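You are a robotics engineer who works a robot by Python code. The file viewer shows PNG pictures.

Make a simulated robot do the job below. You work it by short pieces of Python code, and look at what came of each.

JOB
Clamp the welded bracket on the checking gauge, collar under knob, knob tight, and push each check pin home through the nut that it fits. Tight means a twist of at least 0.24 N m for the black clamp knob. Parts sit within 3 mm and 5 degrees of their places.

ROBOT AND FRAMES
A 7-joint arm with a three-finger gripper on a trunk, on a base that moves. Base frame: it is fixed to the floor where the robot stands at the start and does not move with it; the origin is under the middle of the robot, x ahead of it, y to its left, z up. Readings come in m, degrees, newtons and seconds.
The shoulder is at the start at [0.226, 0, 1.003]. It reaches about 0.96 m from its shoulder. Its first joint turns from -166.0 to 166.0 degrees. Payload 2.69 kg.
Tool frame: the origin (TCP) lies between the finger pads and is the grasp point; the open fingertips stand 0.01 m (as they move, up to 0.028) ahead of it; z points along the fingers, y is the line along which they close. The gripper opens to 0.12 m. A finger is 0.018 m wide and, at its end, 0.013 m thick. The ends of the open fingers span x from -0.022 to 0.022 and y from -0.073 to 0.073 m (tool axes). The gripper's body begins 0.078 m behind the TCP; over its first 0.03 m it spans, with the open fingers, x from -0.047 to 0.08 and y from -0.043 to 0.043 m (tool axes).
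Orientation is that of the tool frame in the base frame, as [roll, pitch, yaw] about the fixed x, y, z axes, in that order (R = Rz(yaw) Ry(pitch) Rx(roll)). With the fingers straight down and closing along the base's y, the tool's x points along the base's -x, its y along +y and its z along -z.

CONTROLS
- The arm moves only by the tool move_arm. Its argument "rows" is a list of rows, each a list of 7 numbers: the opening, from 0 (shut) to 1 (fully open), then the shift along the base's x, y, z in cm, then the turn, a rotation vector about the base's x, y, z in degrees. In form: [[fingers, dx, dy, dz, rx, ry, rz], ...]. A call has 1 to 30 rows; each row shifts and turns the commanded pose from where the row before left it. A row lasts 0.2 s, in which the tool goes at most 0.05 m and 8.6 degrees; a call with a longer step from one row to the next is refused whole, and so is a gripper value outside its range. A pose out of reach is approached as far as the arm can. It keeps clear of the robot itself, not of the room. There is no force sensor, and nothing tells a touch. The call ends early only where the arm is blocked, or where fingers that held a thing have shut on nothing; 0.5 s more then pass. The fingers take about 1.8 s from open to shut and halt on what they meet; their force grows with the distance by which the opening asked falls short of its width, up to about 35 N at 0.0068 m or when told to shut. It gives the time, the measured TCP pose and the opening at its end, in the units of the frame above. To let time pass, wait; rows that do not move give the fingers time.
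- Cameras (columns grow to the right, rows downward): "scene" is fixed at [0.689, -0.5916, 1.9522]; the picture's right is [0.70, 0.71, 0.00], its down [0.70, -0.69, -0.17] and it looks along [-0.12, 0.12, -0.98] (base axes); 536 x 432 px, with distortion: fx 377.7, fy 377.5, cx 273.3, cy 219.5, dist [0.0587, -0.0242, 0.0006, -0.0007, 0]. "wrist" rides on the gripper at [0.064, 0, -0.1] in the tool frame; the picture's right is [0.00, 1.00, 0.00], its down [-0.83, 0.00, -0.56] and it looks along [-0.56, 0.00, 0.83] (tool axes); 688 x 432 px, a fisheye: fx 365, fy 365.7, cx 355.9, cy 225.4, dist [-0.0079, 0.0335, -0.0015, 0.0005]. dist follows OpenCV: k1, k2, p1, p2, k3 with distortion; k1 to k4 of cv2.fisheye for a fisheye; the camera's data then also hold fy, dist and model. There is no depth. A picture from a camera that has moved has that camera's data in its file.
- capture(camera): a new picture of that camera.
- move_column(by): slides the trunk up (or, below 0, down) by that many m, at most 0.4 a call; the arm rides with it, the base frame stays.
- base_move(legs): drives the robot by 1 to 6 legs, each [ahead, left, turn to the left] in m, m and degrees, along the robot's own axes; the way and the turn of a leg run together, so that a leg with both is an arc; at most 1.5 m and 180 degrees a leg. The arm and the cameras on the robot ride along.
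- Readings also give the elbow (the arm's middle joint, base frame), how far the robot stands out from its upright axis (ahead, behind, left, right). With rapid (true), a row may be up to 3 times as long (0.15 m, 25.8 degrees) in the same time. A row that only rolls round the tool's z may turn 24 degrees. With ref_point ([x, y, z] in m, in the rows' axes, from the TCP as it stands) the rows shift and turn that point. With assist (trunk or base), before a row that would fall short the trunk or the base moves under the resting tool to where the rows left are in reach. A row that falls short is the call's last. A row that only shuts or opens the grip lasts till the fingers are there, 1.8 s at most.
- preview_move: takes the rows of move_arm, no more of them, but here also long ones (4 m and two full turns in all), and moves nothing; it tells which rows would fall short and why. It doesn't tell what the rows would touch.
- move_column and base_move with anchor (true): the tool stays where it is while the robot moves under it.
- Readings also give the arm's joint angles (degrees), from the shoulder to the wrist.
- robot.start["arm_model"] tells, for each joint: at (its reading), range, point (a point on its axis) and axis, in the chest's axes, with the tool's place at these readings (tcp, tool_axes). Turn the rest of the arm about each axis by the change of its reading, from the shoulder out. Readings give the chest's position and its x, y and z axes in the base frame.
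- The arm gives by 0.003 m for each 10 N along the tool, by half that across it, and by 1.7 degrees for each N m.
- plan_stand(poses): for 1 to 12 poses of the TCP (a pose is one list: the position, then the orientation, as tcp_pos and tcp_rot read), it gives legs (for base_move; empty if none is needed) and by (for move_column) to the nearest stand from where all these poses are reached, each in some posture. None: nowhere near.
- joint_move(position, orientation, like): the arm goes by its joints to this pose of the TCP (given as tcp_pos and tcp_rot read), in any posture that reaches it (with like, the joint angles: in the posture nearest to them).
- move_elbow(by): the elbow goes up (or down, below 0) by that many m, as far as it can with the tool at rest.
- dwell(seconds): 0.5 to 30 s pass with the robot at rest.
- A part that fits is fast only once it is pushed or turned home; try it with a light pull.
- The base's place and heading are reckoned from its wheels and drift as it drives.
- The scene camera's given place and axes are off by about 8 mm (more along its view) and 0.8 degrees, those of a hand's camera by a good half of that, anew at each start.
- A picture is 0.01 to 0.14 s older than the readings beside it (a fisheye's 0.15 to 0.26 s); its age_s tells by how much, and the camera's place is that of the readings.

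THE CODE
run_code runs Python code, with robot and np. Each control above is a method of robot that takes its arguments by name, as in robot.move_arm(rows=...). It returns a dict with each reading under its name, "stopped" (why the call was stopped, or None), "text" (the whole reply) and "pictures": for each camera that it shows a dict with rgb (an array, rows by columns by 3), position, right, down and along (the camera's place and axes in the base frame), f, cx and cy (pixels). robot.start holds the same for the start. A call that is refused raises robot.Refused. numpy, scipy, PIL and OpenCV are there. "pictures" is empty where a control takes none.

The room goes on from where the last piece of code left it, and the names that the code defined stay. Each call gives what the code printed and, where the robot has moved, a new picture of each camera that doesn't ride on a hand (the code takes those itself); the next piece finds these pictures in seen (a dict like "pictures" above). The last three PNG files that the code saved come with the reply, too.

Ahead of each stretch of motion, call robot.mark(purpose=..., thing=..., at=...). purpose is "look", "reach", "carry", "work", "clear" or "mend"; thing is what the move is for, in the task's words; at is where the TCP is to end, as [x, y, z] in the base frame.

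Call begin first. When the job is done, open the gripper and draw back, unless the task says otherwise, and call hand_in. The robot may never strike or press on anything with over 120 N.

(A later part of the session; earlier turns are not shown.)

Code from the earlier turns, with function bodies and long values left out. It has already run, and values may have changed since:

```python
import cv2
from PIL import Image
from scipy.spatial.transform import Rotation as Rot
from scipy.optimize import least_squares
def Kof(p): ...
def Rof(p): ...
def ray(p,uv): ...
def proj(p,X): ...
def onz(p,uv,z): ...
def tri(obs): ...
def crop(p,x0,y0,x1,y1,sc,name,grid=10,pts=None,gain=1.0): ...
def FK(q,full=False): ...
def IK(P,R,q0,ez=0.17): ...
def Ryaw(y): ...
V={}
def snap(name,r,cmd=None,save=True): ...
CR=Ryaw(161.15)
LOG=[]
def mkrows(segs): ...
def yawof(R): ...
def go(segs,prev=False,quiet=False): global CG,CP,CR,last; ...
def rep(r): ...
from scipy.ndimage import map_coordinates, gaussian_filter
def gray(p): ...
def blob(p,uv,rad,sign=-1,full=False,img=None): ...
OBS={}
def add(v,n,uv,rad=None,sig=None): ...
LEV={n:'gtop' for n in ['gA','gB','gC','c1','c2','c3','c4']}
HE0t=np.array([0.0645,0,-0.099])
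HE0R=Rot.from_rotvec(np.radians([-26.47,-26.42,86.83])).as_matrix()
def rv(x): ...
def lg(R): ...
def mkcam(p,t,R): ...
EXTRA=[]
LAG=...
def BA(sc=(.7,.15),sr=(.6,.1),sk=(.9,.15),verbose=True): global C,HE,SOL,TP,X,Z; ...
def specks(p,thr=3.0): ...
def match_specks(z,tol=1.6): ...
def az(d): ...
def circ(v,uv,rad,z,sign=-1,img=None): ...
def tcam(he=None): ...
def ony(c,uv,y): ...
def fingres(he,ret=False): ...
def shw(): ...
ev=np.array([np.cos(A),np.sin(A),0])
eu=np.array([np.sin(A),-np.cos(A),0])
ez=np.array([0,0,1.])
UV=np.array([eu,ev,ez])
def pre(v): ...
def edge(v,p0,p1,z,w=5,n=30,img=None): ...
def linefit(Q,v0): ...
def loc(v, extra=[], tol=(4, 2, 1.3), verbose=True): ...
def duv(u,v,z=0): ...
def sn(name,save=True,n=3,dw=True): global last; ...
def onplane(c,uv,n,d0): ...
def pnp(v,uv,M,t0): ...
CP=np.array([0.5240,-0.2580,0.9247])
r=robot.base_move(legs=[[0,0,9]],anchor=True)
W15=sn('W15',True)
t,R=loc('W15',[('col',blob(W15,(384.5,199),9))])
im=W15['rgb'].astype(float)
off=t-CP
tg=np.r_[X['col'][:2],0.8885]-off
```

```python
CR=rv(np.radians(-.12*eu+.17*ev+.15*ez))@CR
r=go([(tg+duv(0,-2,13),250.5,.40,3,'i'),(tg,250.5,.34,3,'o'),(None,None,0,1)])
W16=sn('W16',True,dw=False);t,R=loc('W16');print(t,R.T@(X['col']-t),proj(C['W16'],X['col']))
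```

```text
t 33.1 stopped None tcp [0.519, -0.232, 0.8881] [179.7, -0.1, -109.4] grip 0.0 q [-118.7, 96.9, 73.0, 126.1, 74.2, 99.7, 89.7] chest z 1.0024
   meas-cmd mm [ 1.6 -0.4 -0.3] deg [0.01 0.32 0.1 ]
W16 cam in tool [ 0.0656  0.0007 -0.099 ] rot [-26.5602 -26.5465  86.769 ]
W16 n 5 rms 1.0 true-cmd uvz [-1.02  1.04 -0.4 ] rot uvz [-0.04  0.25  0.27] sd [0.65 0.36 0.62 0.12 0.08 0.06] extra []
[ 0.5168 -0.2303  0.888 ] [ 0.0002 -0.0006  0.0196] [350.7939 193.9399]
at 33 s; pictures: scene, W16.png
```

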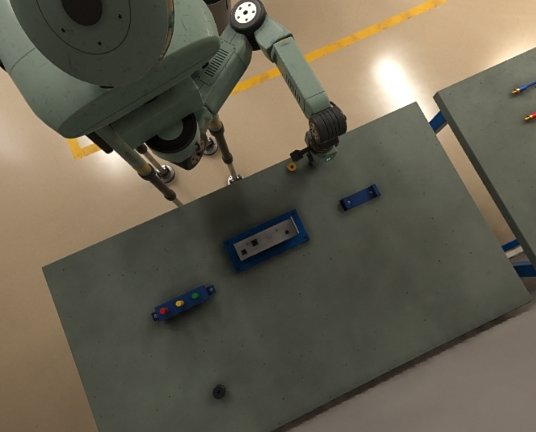

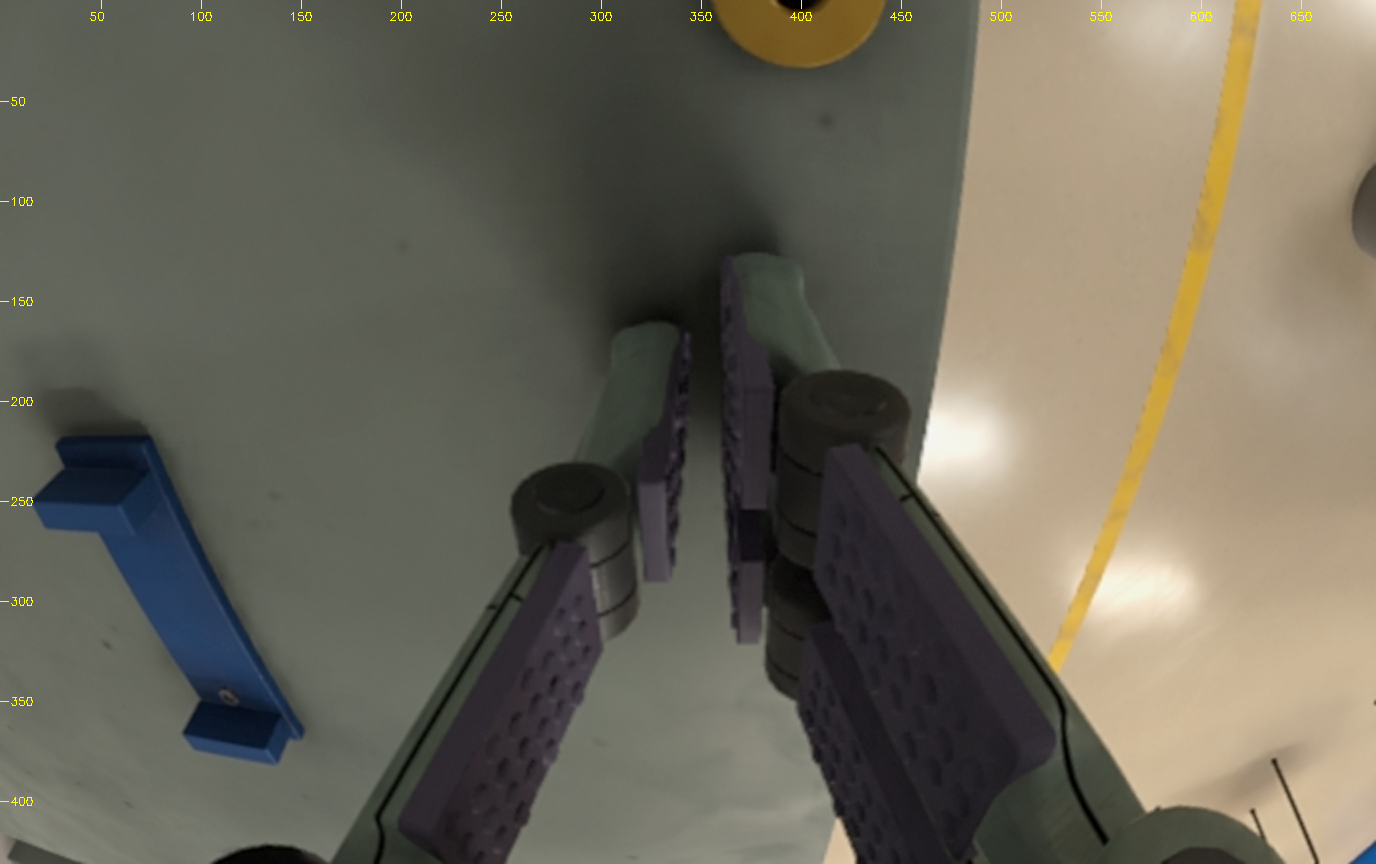

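```python
print(LOG[-1][2]['text'])
S=seen['scene'];cS=dict(C['S0']);cS['rgb']=S['rgb']
crop(cS,270,120,350,190,10,'a.png',gain=1.4)
W17=sn('W17',True,dw=False)
for v in ['W16','W17']:
    if v not in C: loc(v)
    print(onz(C[v],[(400,32.5),(358,0),(441,0)],X['col'][2]))
print(onz(cS,(291.3,167.3),X['col'][2]))
print(UV@onz(C['W16'],(484,60),Z['tab']),UV@onz(cS,(291.3,167.3),X['col'][2]))
crop(W17,290,110,420,260,7,'b.png',gain=2.0);
```

```text
time: 33.1
tcp_pos: [0.519, -0.232, 0.8881]
tcp_rot: [179.7, -0.1, -109.4]
grip_width: 0.0
joint angles: [-118.7, 96.9, 73.0, 126.1, 74.2, 99.7, 89.7]
elbow: [0.1734, -0.1468, 1.0516]
joints allow a turn about the tool's z of: [80.0, -30.0]
trunk travel left (down, up): [-0.58, 0.034]
robot x, y, heading: [0.0376, -0.4533, -10.2]
stands out: [0.484, 0.306, 0.395, 0.306]
chest position: [0.1593, -0.4763, 1.0024]
chest axes: [[0.9851, -0.1722, 0.0], [0.1722, 0.9851, 0.0], [0.0, 0.0, 1.0]]
W17 cam in tool [ 0.0656  0.0007 -0.099 ] rot [-26.5602 -26.5465  86.769 ]
[[ 0.4843 -0.2785  0.8684]
 [ 0.493  -0.292   0.8684]
 [ 0.4693 -0.2848  0.8684]]
W17 n 3 rms 0.71 true-cmd uvz [ 0.25  0.99 -0.66] rot uvz [-0.04  0.25  0.45] sd [0.96 0.72 0.61 0.12 0.09 0.12] extra []
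[[ 0.4857 -0.2791  0.8684]
 [ 0.4944 -0.2925  0.8684]
 [ 0.4707 -0.2854  0.8684]]
[ 0.4829 -0.2935  0.8684]
[ 0.5187 -0.0929  0.8585] [ 0.5532 -0.1154  0.8684]
at 33 s; pictures: a.png, W17.png, b.png
```

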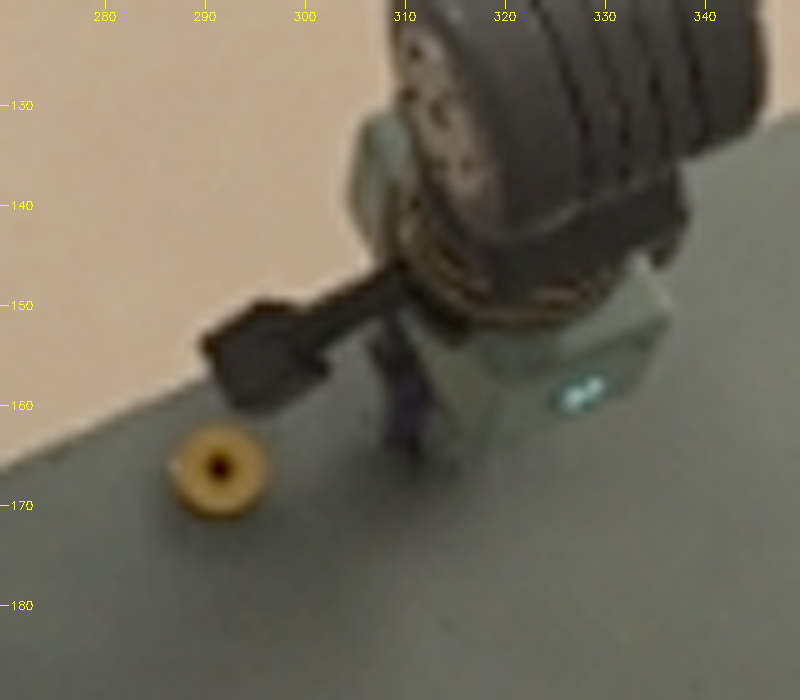

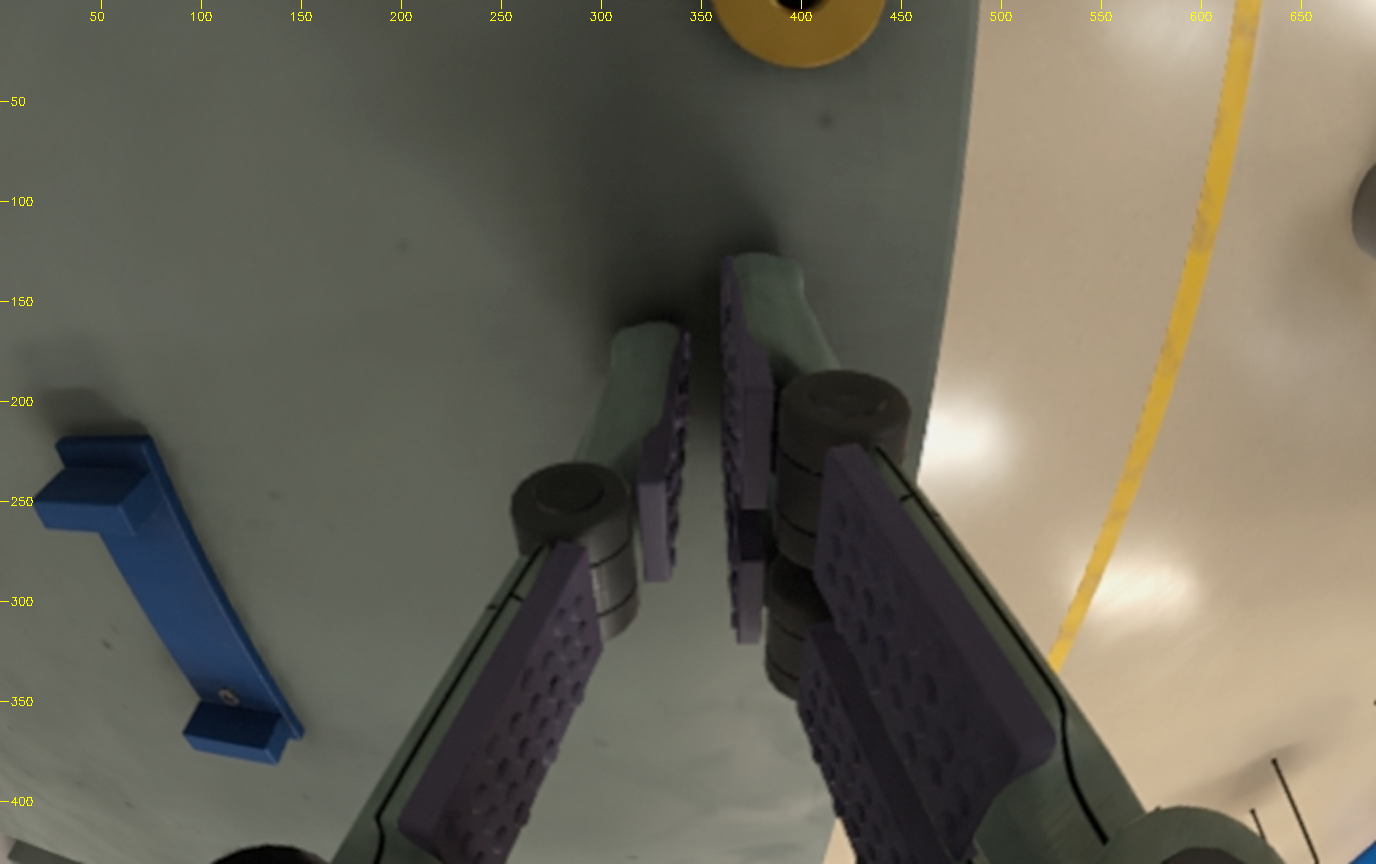

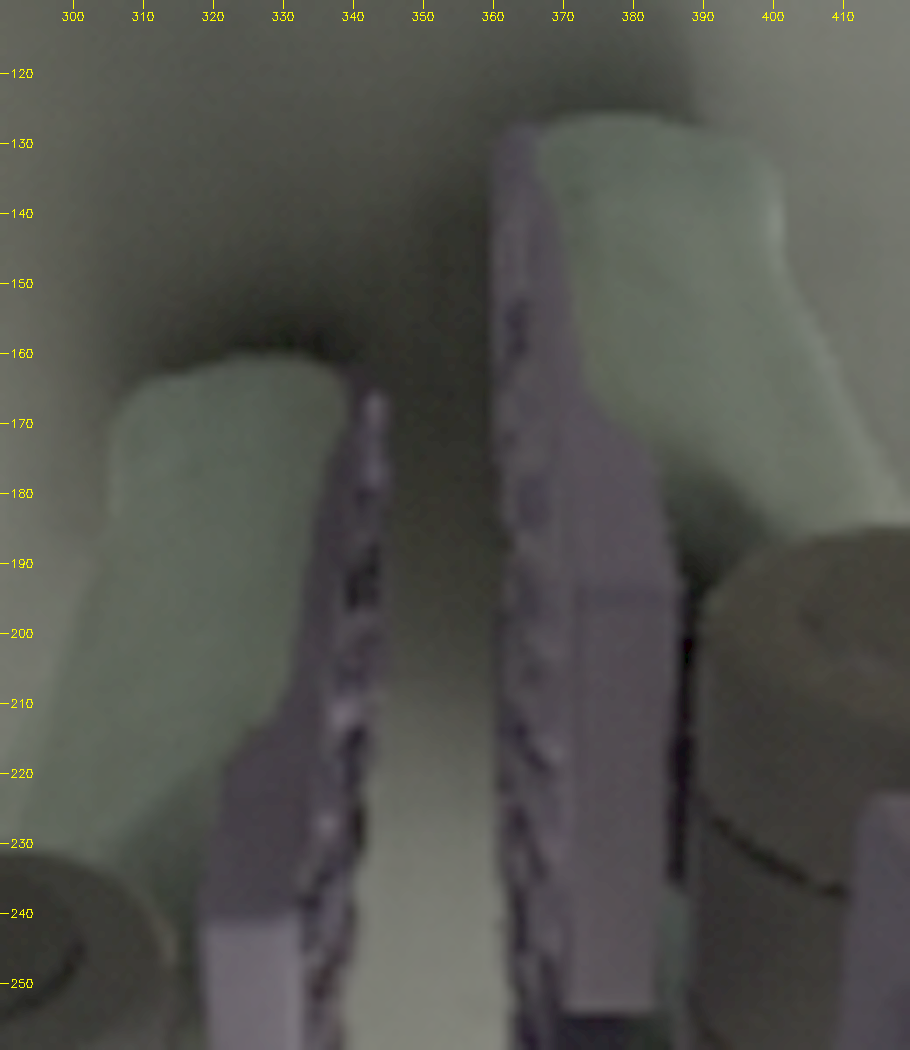

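```python
t,R=loc('W16',tol=(8,4,2,1.5))
im=W17['rgb'].astype(float);yel=gaussian_filter(im[...,0]-im[...,2],.7)
cs=cv2.findContours(cv2.resize(yel[:50,340:460],None,fx=8,fy=8,interpolation=cv2.INTER_CUBIC).__gt__(np.median(yel[10:25,390:410])/2).astype(np.uint8),cv2.RETR_EXTERNAL,cv2.CHAIN_APPROX_NONE)[0]
pts=(max(cs,key=len)[:,0]+.5)/8-.5+[340,0];pts=pts[(pts[:,1]>1)&(np.hypot(pts[:,0]-400,pts[:,1]+8)>25)]
P=onz(C['W16'],pts,X['col'][2])[:,:2];o=least_squares(lambda x:(np.linalg.norm(P-x[:2],axis=1)-x[2])*1000,[.48,-.29,.013]);print(o.x)
col2=np.r_[o.x[:2],X['col'][2]];off=t-CP;print(off)
tg=np.r_[col2[:2],0.8878]-off*[1,1,0];print(tg)
seg=[(CP+duv(-2,-10,16),None,.15,2,'i'),(tg+duv(0,6,20),None,.36,3),(tg,None,.36,4,'o')]
go(seg+[(tg+duv(0,0,15),None,None,2),([0.53,-0.37,0.95],250.5,None,3),([0.59,-0.49,0.96],250.5,None,6)],prev=True)
```

```text
W16 n 7 rms 0.94 true-cmd uvz [-0.98  0.86 -0.32] rot uvz [-0.01  0.28  0.31] sd [0.14 0.14 0.27 0.11 0.07 0.04] extra []
[ 0.4805 -0.291   0.0131]
[-0.0006  0.0011 -0.0003]
[ 0.4812 -0.2921  0.8878]
20 3.4439539047944945 0.0
every row is in reach
at 33 s; pictures: scene
```

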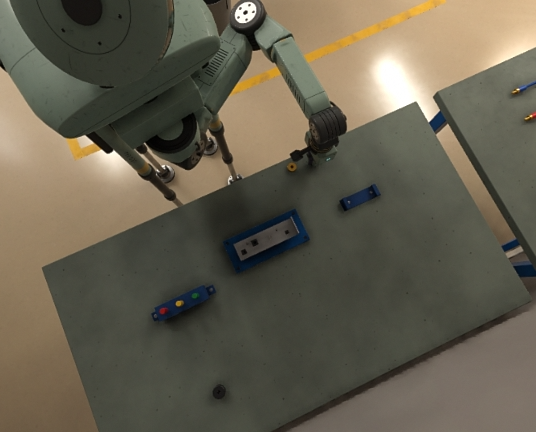

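```python
robot.mark(purpose='mend',thing='collar',at=list(tg))
CR=rv(np.radians(.15*ev))@CR
seg=[(CP+duv(-1,-3,9),None,.38,1),(CP+duv(-3,-12,19),None,.38,1),(tg+duv(0,4,21),250.5,.38,4),(tg,None,.38,4,'o')]
r=go(seg);print(r['text'])
W18=sn('W18',True);t,R=loc('W18',tol=(8,4,2,1.5));print(t,R.T@(col2-t),proj(C['W18'],col2))
```

```text
t 35.4 stopped None tcp [0.4823, -0.2915, 0.8885] [180.0, 0.1, -109.3] grip 0.0459 q [-119.1, 90.1, 66.5, 137.8, 72.1, 105.5, 78.1] chest z 1.0029
   meas-cmd mm [1.1 0.6 0.7] deg [ 0.09 -0.03  0.2 ]
time: 35.4
tcp_pos: [0.4823, -0.2915, 0.8885]
tcp_rot: [180.0, 0.1, -109.3]
grip_width: 0.0459
joint angles: [-119.1, 90.1, 66.5, 137.8, 72.1, 105.5, 78.1]
elbow: [0.1719, -0.1454, 1.019]
joints allow a turn about the tool's z of: [90.0, 0.0]
trunk travel left (down, up): [-0.58, 0.034]
robot x, y, heading: [0.0376, -0.4533, -10.2]
stands out: [0.459, 0.306, 0.399, 0.306]
chest position: [0.1592, -0.4763, 1.0029]
chest axes: [[0.9851, -0.1722, 0.0], [0.1722, 0.9851, 0.0], [0.0, 0.0, 1.0]]
t 35.9 stopped None tcp [0.4824, -0.2915, 0.8885] [180.0, 0.1, -109.3] grip 0.0459 q [-119.1, 90.1, 66.5, 137.8, 72.1, 105.5, 78.1] chest z 1.0029
   meas-cmd mm [1.2 0.6 0.7] deg [ 0.09 -0.03  0.2 ]
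W18 cam in tool [ 0.066  -0.0008 -0.0973] rot [-26.3679 -26.288   86.8731]
W18 n 7 rms 0.86 true-cmd uvz [-0.88  0.52 -0.06] rot uvz [0.1  0.04 0.37] sd [0.24 0.21 0.29 0.09 0.06 0.06] extra []
[ 0.4805 -0.2914  0.8877] [-0.0003  0.0001  0.0194] [352.7449 195.4309]
at 36 s; pictures: scene, W18.png
```

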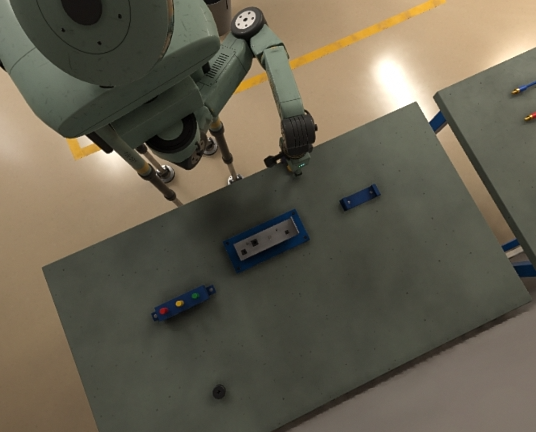

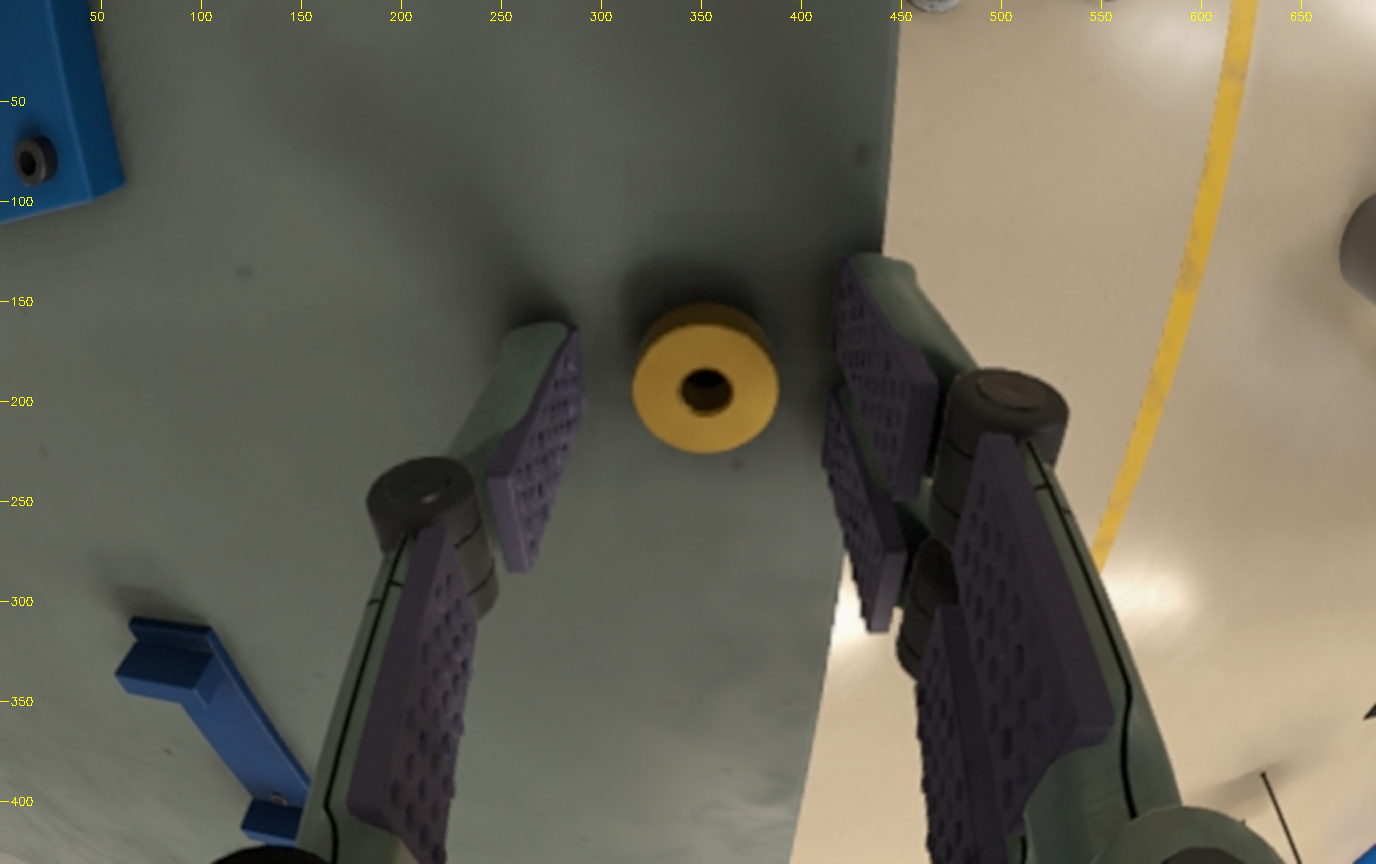

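```python
r=go([(None,None,.197,1)])
W19=sn('W19',False);t,R=loc('W19',tol=(8,4,2,1.5));print(t,R.T@(col2-t),proj(C['W19'],col2))
crop(W19,250,100,460,290,6,'a.png',gain=1.6);
```

```text
t 37.2 stopped None tcp [0.4823, -0.2915, 0.8886] [180.0, 0.1, -109.3] grip 0.0253 q [-119.1, 90.1, 66.5, 137.8, 72.1, 105.4, 78.1] chest z 1.0029
   meas-cmd mm [1.1 0.6 0.8] deg [ 0.09 -0.03  0.2 ]
t 37.7 stopped None tcp [0.4823, -0.2915, 0.8886] [180.0, 0.1, -109.3] grip 0.0253 q [-119.1, 90.1, 66.5, 137.8, 72.1, 105.4, 78.1] chest z 1.0029
   meas-cmd mm [1.1 0.6 0.8] deg [ 0.09 -0.03  0.2 ]
W19 cam in tool [ 0.066  -0.0008 -0.0973] rot [-26.3653 -26.3292  86.84  ]
W19 n 7 rms 0.82 true-cmd uvz [-0.84  0.56  0.05] rot uvz [0.13 0.02 0.42] sd [0.23 0.2  0.29 0.09 0.06 0.05] extra []
[ 0.4806 -0.2913  0.8878] [-0.0003  0.0001  0.0195] [352.8649 195.1558]
at 38 s; pictures: scene, a.png
```

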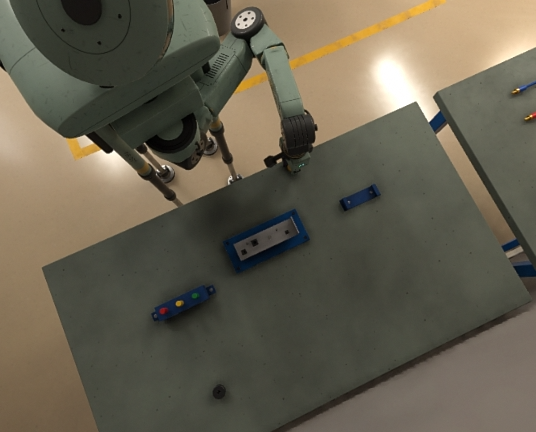

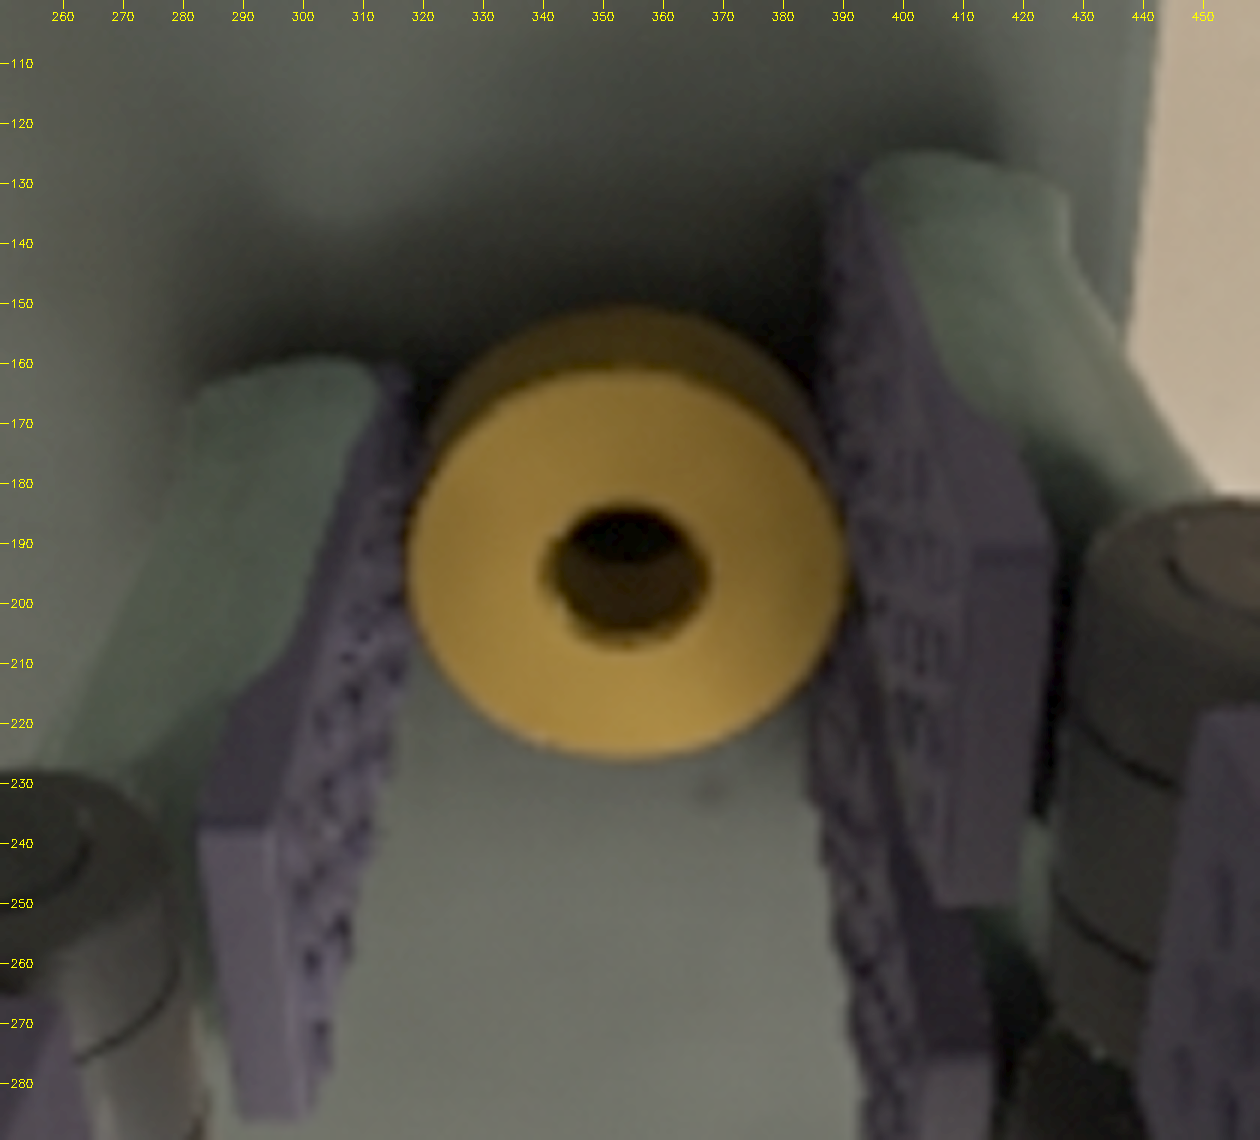

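```python
tg=np.r_[X['stud'][:2],0.9545]-duv(-.4,0,0)
robot.mark(purpose='carry',thing='collar',at=[0.590,-0.491,0.933])
seg=[(CP+duv(3,-3,25),None,None,2,'i'),([0.525,-0.365,0.965],None,None,3),(tg+duv(-8,8,10),None,None,4),(tg,None,None,3,'o')]
go(seg,prev=True)
r=go(seg)
W20=sn('W20',True)
```

```text
12 3.2677988378857656 0.0
every row is in reach
t 41.2 stopped None tcp [0.5911, -0.4897, 0.9554] [-179.9, 0.1, -109.3] grip 0.0253 q [-81.5, 111.8, 66.9, 127.3, 58.9, 93.7, 48.1] chest z 1.0024
   meas-cmd mm [0.6 1.3 0.9] deg [ 0.06 -0.13  0.2 ]
t 41.7 stopped None tcp [0.5911, -0.4898, 0.9554] [180.0, 0.1, -109.3] grip 0.0253 q [-81.5, 111.8, 66.9, 127.2, 58.9, 93.7, 48.1] chest z 1.0024
   meas-cmd mm [0.6 1.2 0.9] deg [ 0.09 -0.03  0.2 ]
W20 cam in tool [ 0.0644 -0.0019 -0.0986] rot [-26.3358 -26.247   86.9172]
at 42 s; pictures: scene, W20.png
```

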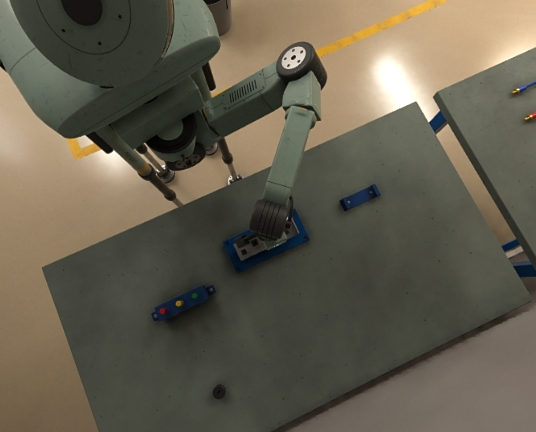

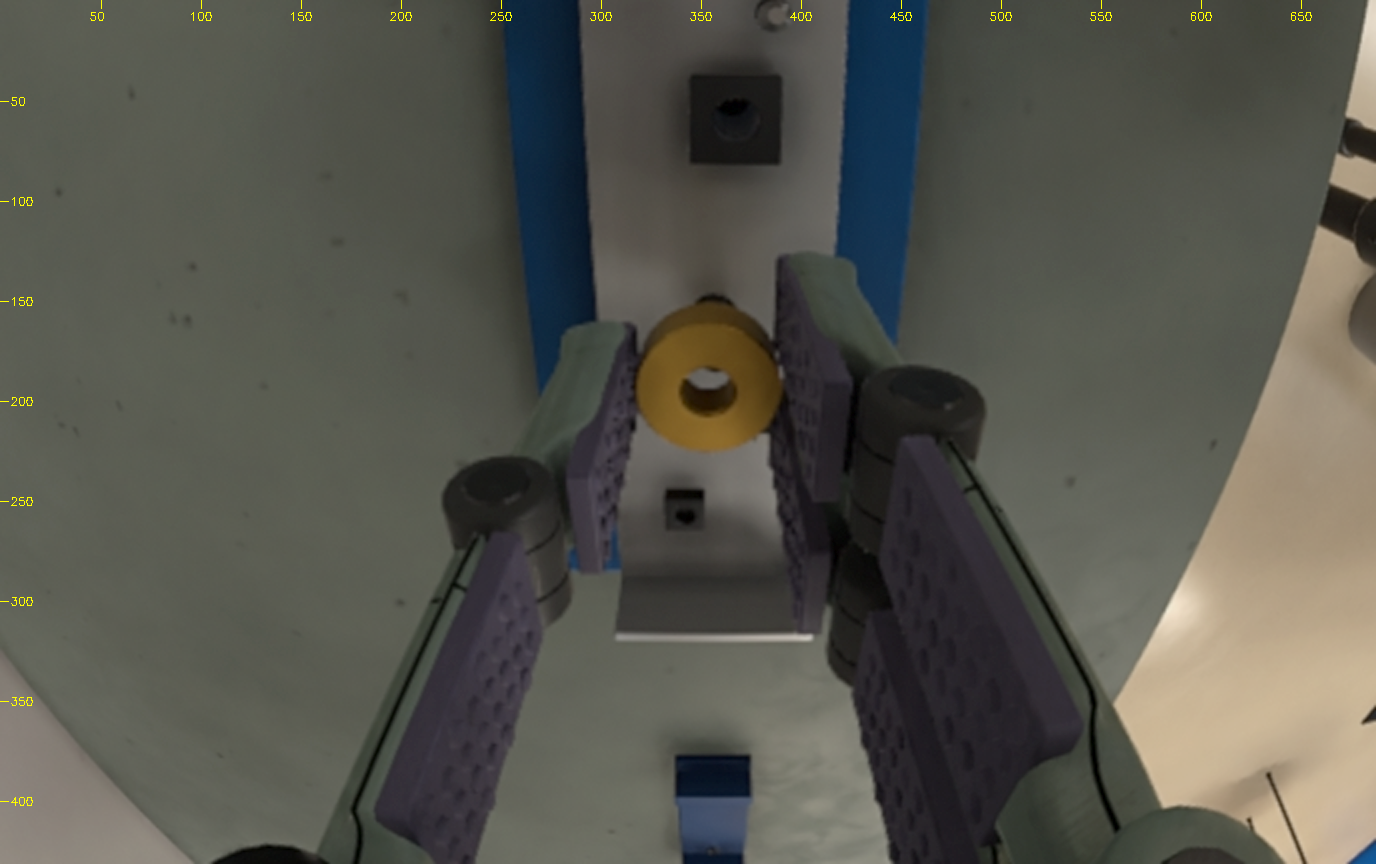

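```python
t,R=loc('W20',tol=(8,4,2,1.3))
ims=[crop(V[v],330,170,380,240,9,None,gain=1.3,pts=[proj(C[v],X['stud'])]) for v in ['W12','W13','W20']]
Image.fromarray(np.hstack(ims)).save('a.png')
ims=[crop(V[v],270,300,440,355,8,None,gain=1.6,pts=[proj(C[v],X['b3']),proj(C[v],X['b4'])]) for v in ['W11','W12','W13']]
Image.fromarray(np.vstack(ims)).save('b.png')
for v in ['W11','W12','W13']: print(v,[proj(C[v],X[n]) for n in ['stud','b3','b4']])
```

```text
W20 n 18 rms 0.37 true-cmd uvz [1.19 0.31 0.13] rot uvz [ 0.04 -0.04  0.29] sd [0.2  0.2  0.18 0.07 0.05 0.04] extra []
W11 [array([353.6831, 190.4192]), array([421.1535, 313.4681]), array([290.2242, 313.2392])]
W12 [array([351.1683, 210.7281]), array([424.8214, 334.3404]), array([284.1407, 333.9583])]
W13 [array([351.7095, 216.8593]), array([426.6562, 339.7652]), array([283.7972, 339.2617])]
at 42 s; pictures: a.png, b.png
```

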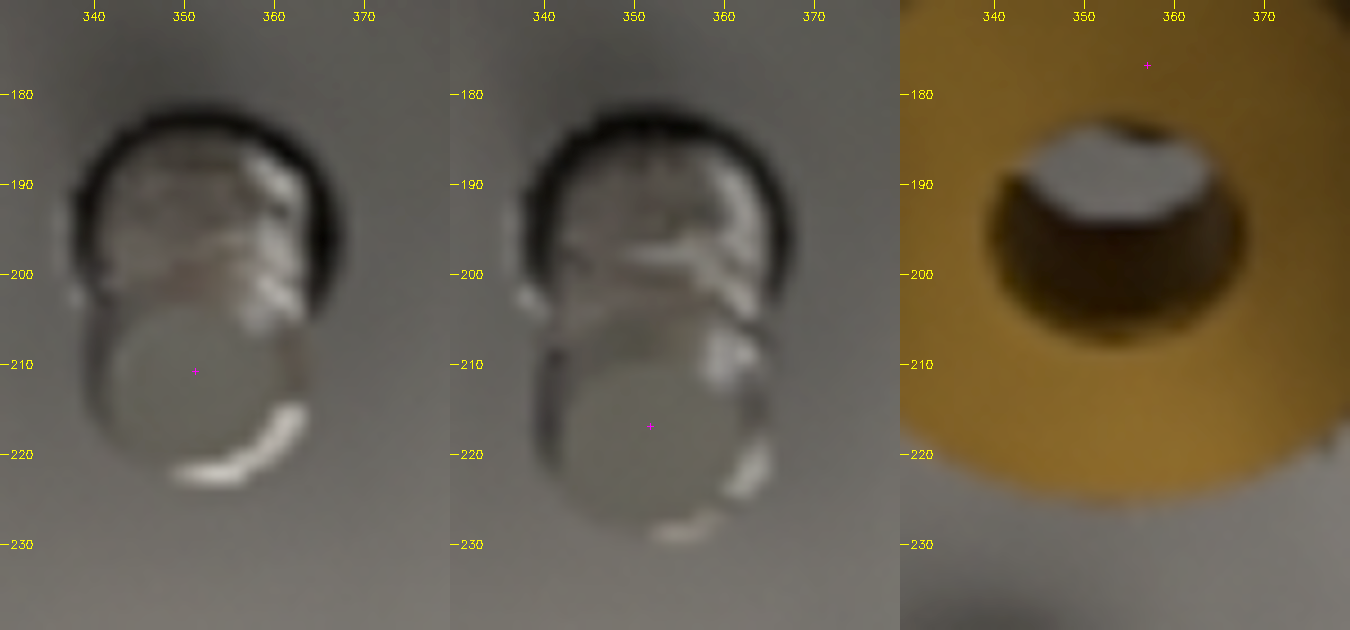

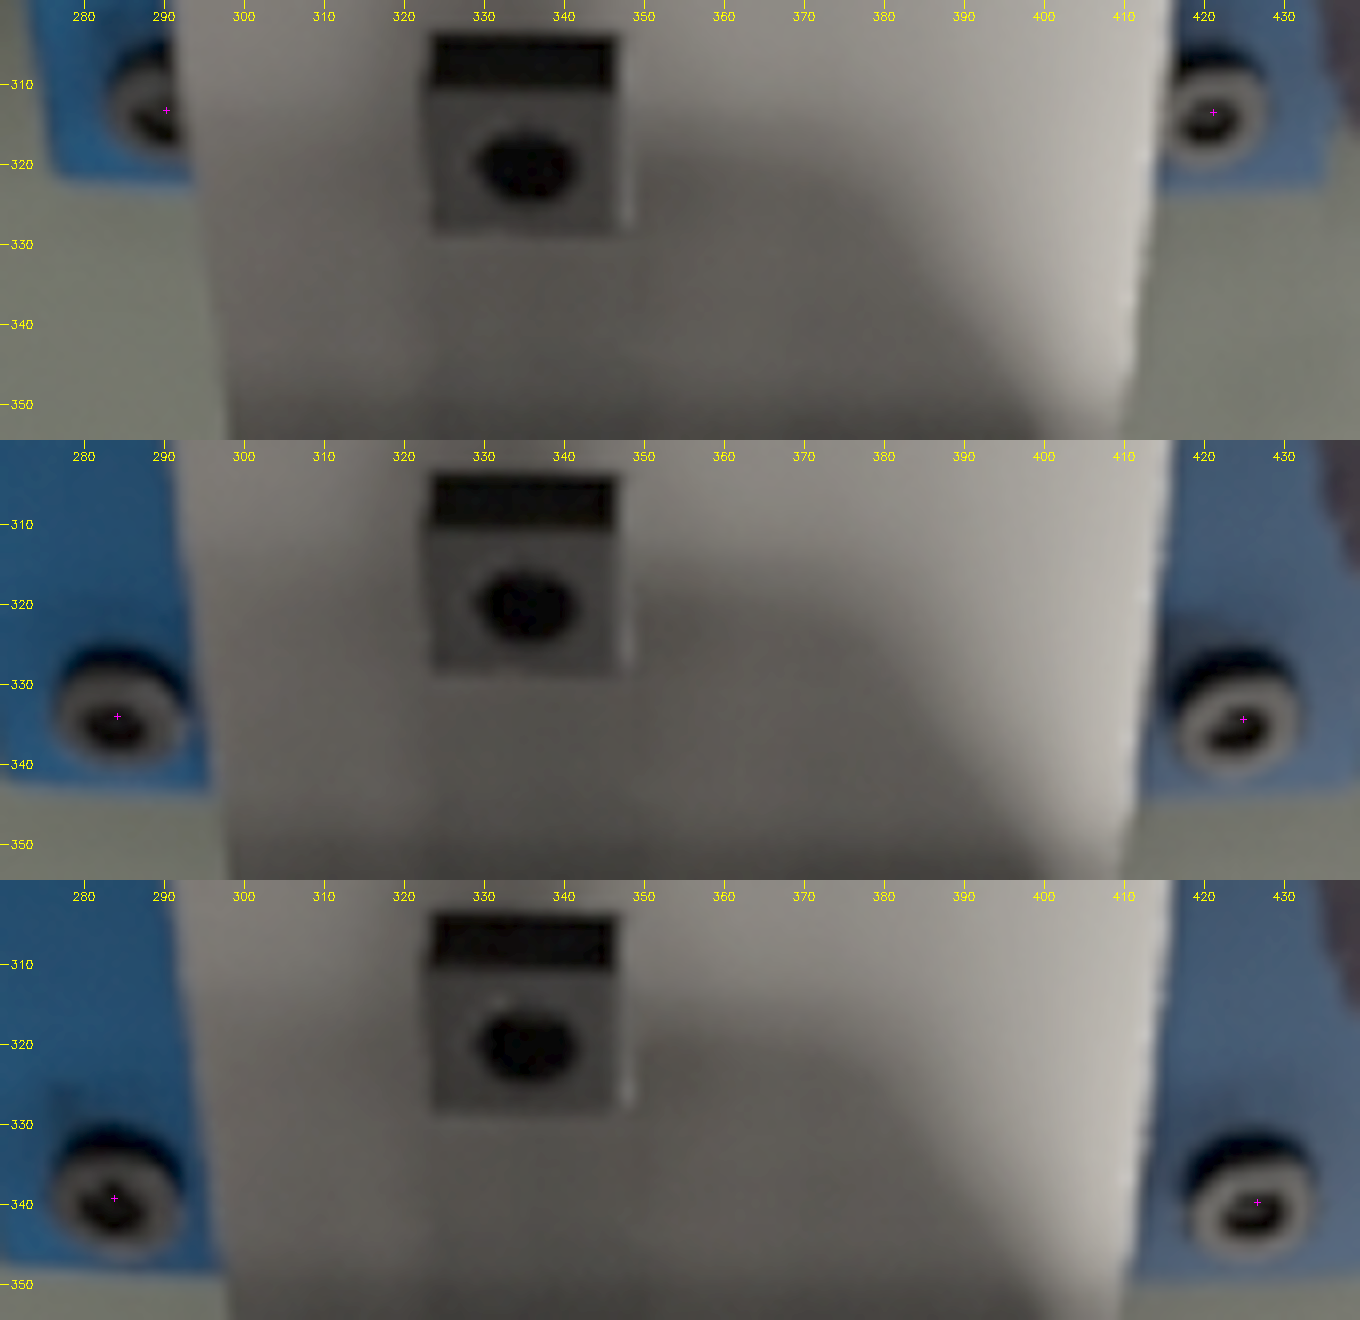

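```python
PIV=np.array([0.55,-0.45,0])
def BA(sc=(.7,.15),sr=(.8,.1),sk=(.9,.15),verbose=True):
    global C,X,HE,TP,Z,SOL
    views=sorted({v for v,n in OBS},key=lambda v:list(V).index(v));cnt={}
    for v,n in OBS: cnt[n]=cnt.get(n,0)+1
    names=sorted(n for n in cnt if cnt[n]>1);levs=sorted({LEV[n] for n in names if n in LEV})
    idx={};x0=[]
    def reg(k,val):
        if k in SOL[1] and len(SOL[0].x[SOL[1][k]])==len(val) and k[0]!='p': val=SOL[0].x[SOL[1][k]]
        idx[k]=slice(len(x0),len(x0)+len(val));x0.extend(val)
    reg('he',[0]*6);reg('off',[0]*6);reg('koff',[0]*6);reg('off2',[0]*6);reg('base',[0]*3)
    for v in views: reg(v,[0]*6)
    for v in LAG: reg('lag'+v,[0])
    P0={n:tri([(C[v] if v in C else V[v],OBS[(v,m)][0]) for v,m in OBS if m==n])[0] for n in names}
    for l in levs: reg('z'+l,[np.median([P0[n][2] for n in names if LEV.get(n)==l])*1000])
    for n in names:
        if n in LEV and LEV[n] in Z:
            v=[v for v,m in OBS if m==n][0];P0[n]=onz(C.get(v,V[v]),OBS[(v,n)][0],Z[LEV[n]])
        reg('p'+n,list(P0[n][:2]*1000) if n in LEV else list(P0[n]*1000))
    byv={v:[n for n in names if (v,n) in OBS] for v in views}
    uvs={v:np.array([OBS[(v,n)][0] for n in byv[v]]) for v in views};sgs={v:np.array([OBS[(v,n)][1] for n in byv[v]]) for v in views}
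    Rm={v:Rot.from_euler('xyz',V[v]['rot'],degrees=True).as_matrix() for v in views if v[0]!='S'};Rk={v:Rof(V[v]) for v in views}
    D=np.pi/180
    PI=np.array([[idx['p'+n].start,idx['p'+n].start+1,idx['z'+LEV[n]].start if n in LEV else idx['p'+n].start+2] for n in names]);VI={v:PI[[names.index(n) for n in byv[v]]] for v in views}
    def cam(x,v):
        h=x[idx['he']];d=x[idx[v]];p=V[v]
        if v[0]=='S': return mkcam(p,p['position']+d[:3]/1000,rv(d[3:]*D)@Rk[v]),None
        t=p['cmd'][0]+d[:3]/1000;R=rv(d[3:]*D)@p['cmd'][1]
        return mkcam(p,t+R@(HE0t+h[:3]/1000),R@rv(h[3:]*D)@HE0R),(t,R)
    def fv(x,v):
        h=x[idx['he']];o=x[idx['off']];ko=x[idx['koff']];o2=x[idx['off2']];b=x[idx['base']]
        if v is None:
            return np.concatenate([h[:3]/3.5,h[3:]/.45,o[:3]/1.5,o[3:]/.2,o2[:3]/1.5,o2[3:]/.3,b/[3,3,.5],ko[:3]/1,ko[3:]/.2]+[np.atleast_1d(e((HE0t+h[:3]/1000,rv(h[3:]*D)@HE0R))) for e in EXTRA])
        c,tp=cam(x,v);d=x[idx[v]];p=V[v];res=[]
        if v[0]=='S': res+=[d[:3]/15,d[3:]/1]
        elif v=='W0': res+=[d[:3]/[10,10,.7],d[3:]/[.12,.12,1]]
        else:
            t,R=tp
            if v in LAG:
                l=x[idx['lag'+v]];res.append(l);d=d-l*LAG[v][1]*LAG[v][0];t=p['cmd'][0]+d[:3]/1000;R=rv(d[3:]*D)@p['cmd'][1]
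            if int(v[1:])>=15:
                Rb=rv([0,0,b[2]*D]);t=Rb@(t-PIV)+PIV+np.r_[b[:2],0]/1000;R=Rb@R;o=o2;d=np.r_[(t-p['cmd'][0])*1000,lg(R@p['cmd'][1].T)/D]
            if not p.get('contact'): res+=[(d[:3]-o[:3])/sc[0],(d[3:]-p['cmd'][1]@o[3:])/sc[1]]
            res+=[(t-p['tcp'])*1000/sr[0],lg(R@Rm[v].T)/D/sr[1],(t+R@(HE0t+ko[:3]/1000)-p['position'])*1000/sk[0],lg(R@rv(ko[3:]*D)@HE0R@Rk[v].T)/D/sk[1]]
        if byv[v]: res.append(((proj(c,x[VI[v]]/1000)-uvs[v])/sgs[v][:,None]).ravel())
        return np.concatenate(res)
    def f(x): return np.concatenate([fv(x,v) for v in [None]+views])
    def jac(x):
        Js=[]
        for v in [None]+views:
            r0=fv(x,v);J=np.zeros((len(r0),len(x)));cols=set(range(27))
            if v:
                cols|=set(range(idx[v].start,idx[v].stop))|set(VI[v].ravel())
                if v in LAG: cols.add(idx['lag'+v].start)
            for c in cols:
                y=x.copy();y[c]+=1e-4;J[:,c]=(fv(y,v)-r0)/1e-4
            Js.append(J)
        return np.vstack(Js)
    o=least_squares(f,np.array(x0,float),jac=jac,loss='soft_l1',f_scale=2,max_nfev=12,x_scale='jac',ftol=1e-5)
    h=o.x[idx['he']];HE=(HE0t+h[:3]/1000,rv(h[3:]*D)@HE0R);C={};TP={}
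    for v in views: C[v],TP[v]=cam(o.x,v)
    X={n:o.x[PI[i]]/1000 for i,n in enumerate(names)};Z={l:float(o.x[idx['z'+l]][0]/1000) for l in levs}
    sd=np.sqrt(np.diag(np.linalg.inv(o.jac.T@o.jac)));SOL=(o,idx,sd)
    print('cost',round(o.cost*2,1),'n',len(o.fun)-len(o.x),'HE',o.x[idx['he']].round(2),'+-',sd[idx['he']].round(2));print('off',o.x[idx['off']].round(2),'off2',o.x[idx['off2']].round(2),'base',o.x[idx['base']].round(2),{l:(round(Z[l],4),float(round(sd[idx['z'+l]][0],1))) for l in Z})
    for v in views:
        if not byv[v]: continue
        e=proj(C[v],np.array([X[n] for n in byv[v]]))-uvs[v]
        if verbose is True or (verbose and v in verbose): print(v,o.x[idx[v]].round(2),len(e),'rms',np.sqrt((e**2).mean()).round(2),[(n,ee.round(1)) for n,ee in zip(byv[v],e) if np.linalg.norm(ee)>1.5])
for v in ['W8','W9','W16','W17','W19']: C.pop(v,None)
V['W13']['contact']=True
LAG['W4']=(np.r_[-72,-190,15,0,0,-24.5],.01);LAG['W5']=(np.r_[-39,-106,50,0,0,0],.015);LAG['W7']=(np.r_[12,34,13,0,0,0],.05)
add('W11','stud',(353.7,192),sig=.4);add('W12','stud',(351,211.8),sig=.4);add('W13','stud',(351.8,218.3),sig=.4)
del OBS[('W7','b3')]
add('W11','b3',(420.7,314));add('W12','b3',(424.5,335));add('W13','b3',(426.2,340.5));add('W12','b4',(283.9,334.7));add('W13','b4',(283.6,340))
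add('W14','col',(385.5,199.5),9);add('W15','col',(384.5,199),9)
match_specks(Z['tab'],2);BA(verbose=False);match_specks(Z['tab']);BA();shw()
def ring(v,uv,rad,zt,inner):
    im=V[v]['rgb'].astype(float);img=-np.where(np.hypot(*(np.mgrid[:432,:688]-np.array(uv[::-1])[:,None,None]))<inner,80,np.minimum(80,im[...,0]-im[...,2]))
    c,e,pts=blob(V[v],uv,rad,-1,True,img);P=onz(tcam(),pts,zt)[:,:2]
    o=least_squares(lambda x:(np.linalg.norm(P-x[:2],axis=1)-x[2])*1000,np.r_[P.mean(0),.013],loss='soft_l1',f_scale=.1);return np.r_[o.x[:2],zt],o.x[2]*2000
zt=TP['W18'][0][2]-X['col'][2];print('zt',zt)
for v in ['W18','W19','W20']: print(v,ring(v,(353.5,194),33,zt,20))
ct=ring('W20',(353.5,194),33,zt,20)[0];t,R=TP['W20'];print('bore',onz(tcam(),[(339.5,195),(368.3,195.5),(353.5,183),(353.5,208)],zt))
print('collar bottom - stud',UV@(t+R@(ct+[0,0,.01])-X['stud'])*1000)
```

```text
93 specks
cost 331.6 n 910 HE [-1.43  1.66  4.   -0.02  0.15  0.57] +- [0.39 0.14 0.83 0.04 0.04 0.06]
off [-0.02  0.77  0.73  0.01 -0.07 -0.18] off2 [ 0.58  0.06  0.55 -0.05  0.01 -0.19] base [ 0.02 -1.04 -0.14] {'bolt': (0.8747, 1.0), 'brtop': (0.8829, 0.9), 'gtop': (0.9021, 1.0), 'pintop': (0.9249, 1.2), 'tab': (0.8601, 0.9)}
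94 specks
cost 301.7 n 908 HE [-1.41  1.65  4.   -0.02  0.15  0.57] +- [0.39 0.14 0.83 0.04 0.04 0.06]
off [-0.01  0.77  0.73  0.01 -0.07 -0.18] off2 [ 0.58  0.06  0.55 -0.05  0.02 -0.19] base [ 0.   -1.03 -0.14] {'bolt': (0.8747, 1.0), 'brtop': (0.8829, 0.9), 'gtop': (0.9021, 1.0), 'pintop': (0.9249, 1.2), 'tab': (0.8601, 0.9)}
W1 [ 1.    1.96  0.61  0.13 -0.13  0.28] 42 rms 0.22 []
W2 [-0.78 -0.4  -1.52 -0.11 -0.06 -0.05] 48 rms 0.2 []
W3 [-2.77 -0.77  2.38  0.04 -0.01 -1.94] 40 rms 0.21 []
W4 [ 0.56  2.41  0.88 -0.07 -0.02 -0.07] 35 rms 0.23 []
W0 [ 3.76  5.67  1.78  0.   -0.11  0.47] 24 rms 0.15 []
S0 [ 4.53  2.81 -5.48  0.69 -0.03 -0.07] 45 rms 0.13 []
W5 [-1.41 -1.72  1.92 -0.06  0.04  0.22] 29 rms 0.13 []
W6 [ 0.11  0.79  1.98  0.07 -0.1   0.22] 15 rms 0.15 []
W7 [ 0.75  2.52  1.96  0.14 -0.1   0.25] 26 rms 0.09 []
W10 [-0.44  0.6   1.6   0.03 -0.1   0.26] 23 rms 0.13 []
W11 [-0.05  0.32  1.01  0.23 -0.03  0.27] 27 rms 0.11 []
W12 [-0.35  0.35  0.02  0.19 -0.01  0.26] 22 rms 0.11 []
W13 [-0.19 -0.07  1.86  0.15 -0.15  0.22] 24 rms 0.11 []
W14 [ 0.1   0.51  0.57 -0.08 -0.09  0.06] 20 rms 0.17 []
W15 [ 0.08  0.88  0.59 -0.05  0.22  0.33] 20 rms 0.16 []
W18 [0.01 1.06 0.56 0.06 0.02 0.36] 6 rms 0.16 []
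W20 [ 1.02  1.22  0.62  0.   -0.04  0.34] 26 rms 0.1 []
H [ 0.6896 -0.2062  0.8829]; L1 [ 0.6582 -0.2623  0.8829]; L2 [ 0.6882 -0.177   0.8829]; b1 [ 0.5148 -0.5853  0.8747]; b2 [ 0.5887 -0.6113  0.8747]; b3 [ 0.584  -0.388   0.8747]; b4 [ 0.6584 -0.4141  0.8747]; c1 [ 0.5396 -0.5747  0.9021]; c2 [ 0.5757 -0.5875  0.9021]; c3 [ 0.5948 -0.4178  0.9021]; c4 [ 0.6313 -0.4304  0.9021]; col [ 0.5172 -0.2315  0.87  ]; gA [ 0.5696 -0.5683  0.9021]; gB [ 0.5715 -0.5296  0.9021]; gC [ 0.6128 -0.4453  0.9021]; grn [ 0.5649 -0.7421  0.9249]; k1 [ 0.6807 -0.3075  0.8829]; k2 [ 0.6328 -0.2906  0.8829]; knob [ 0.7862 -0.8675  0.8792]; nA [ 0.6692 -0.2848  0.8901]; nB [ 0.6715 -0.2452  0.8906]; nC [ 0.7135 -0.16    0.887 ]; red [ 0.5351 -0.8275  0.9249]; stud [ 0.5898 -0.4897  0.9226]; yel [ 0.5503 -0.7848  0.9249]; 
zt 0.01835724615223766
W18 (array([0.0004, 0.    , 0.0184]), np.float64(26.212568744267255))
W19 (array([0.0004, 0.0003, 0.0184]), np.float64(25.716364522104474))
W20 (array([0.0005, 0.0003, 0.0184]), np.float64(25.55525294783077))
bore [[ 0.0006 -0.0045  0.0184]
 [ 0.0004  0.0057  0.0184]
 [ 0.0053  0.0005  0.0184]
 [-0.0048  0.0004  0.0184]]
collar bottom - stud [1.3432 0.0217 4.1324]
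at 42 s; pictures: none, as the robot has not moved
```

```python
r=go([(CP+duv(-1.25,0,-2.8),None,None,2)])
W21=sn('W21',False);t,R=loc('W21');ct=ring('W21',(353.5,194),33,zt,20)[0];e=UV@(t+R@(ct+[0,0,.01])-X['stud'])*1000;print(ct,'collar bottom - stud',e)
if np.hypot(e[0],e[1])<.6:
    r=go([(CP+duv(-e[0]*.5,-e[1]*.5,-5),None,None,2)])
    W22=sn('W22',False);t,R=loc('W22');ct=ring('W22',(353.5,194),33,zt,20)[0];e=UV@(t+R@(ct+[0,0,.01])-X['stud'])*1000;print(ct,'collar bottom - stud',e)
crop(V[list(V)[-1]],250,100,460,290,6,'a.png',gain=1.6);
```

```text
t 42.4 stopped None tcp [0.5894, -0.4902, 0.9519] [-179.9, 0.1, -109.3] grip 0.0253 q [-81.7, 111.6, 67.0, 127.7, 59.1, 93.5, 47.9] chest z 1.0024
   meas-cmd mm [0.1 0.4 0.2] deg [ 0.06 -0.13  0.2 ]
t 42.9 stopped None tcp [0.5894, -0.4902, 0.9518] [180.0, 0.1, -109.3] grip 0.0253 q [-81.6, 111.6, 67.0, 127.7, 59.1, 93.5, 47.9] chest z 1.0024
   meas-cmd mm [0.1 0.4 0.1] deg [ 0.09 -0.03  0.2 ]
W21 cam in tool [ 0.0646 -0.0017 -0.1004] rot [-26.4996 -26.2517  86.7992]
W21 n 25 rms 0.23 true-cmd uvz [0.56 0.97 1.13] rot uvz [ 0.02 -0.04  0.33] sd [0.14 0.13 0.12 0.05 0.04 0.02] extra []
[0.0005 0.0003 0.0184] collar bottom - stud [ 0.1044 -0.5448  1.8406]
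t 43.6 stopped None tcp [0.5909, -0.4913, 0.9464] [180.0, 0.1, -109.3] grip 0.0253 q [-81.6, 111.3, 67.7, 128.1, 59.7, 93.1, 47.7] chest z 1.0024
   meas-cmd mm [ 1.5 -1.  -0.3] deg [ 0.09 -0.03  0.2 ]
t 44.1 stopped None tcp [0.5908, -0.4913, 0.9466] [180.0, 0.1, -109.3] grip 0.0253 q [-81.6, 111.3, 67.7, 128.1, 59.7, 93.1, 47.7] chest z 1.0024
   meas-cmd mm [ 1.4 -1.  -0.1] deg [ 0.09 -0.03  0.2 ]
W22 cam in tool [ 0.0641  0.0007 -0.0997] rot [-26.3813 -26.4118  86.9377]
W22 n 28 rms 0.27 true-cmd uvz [0.63 0.72 0.77] rot uvz [ 0.03 -0.03  0.34] sd [0.13 0.12 0.12 0.05 0.04 0.02] extra []
[0.0006 0.0003 0.0184] collar bottom - stud [ 0.1223 -0.5336 -3.5163]
at 44 s; pictures: scene, a.png
```

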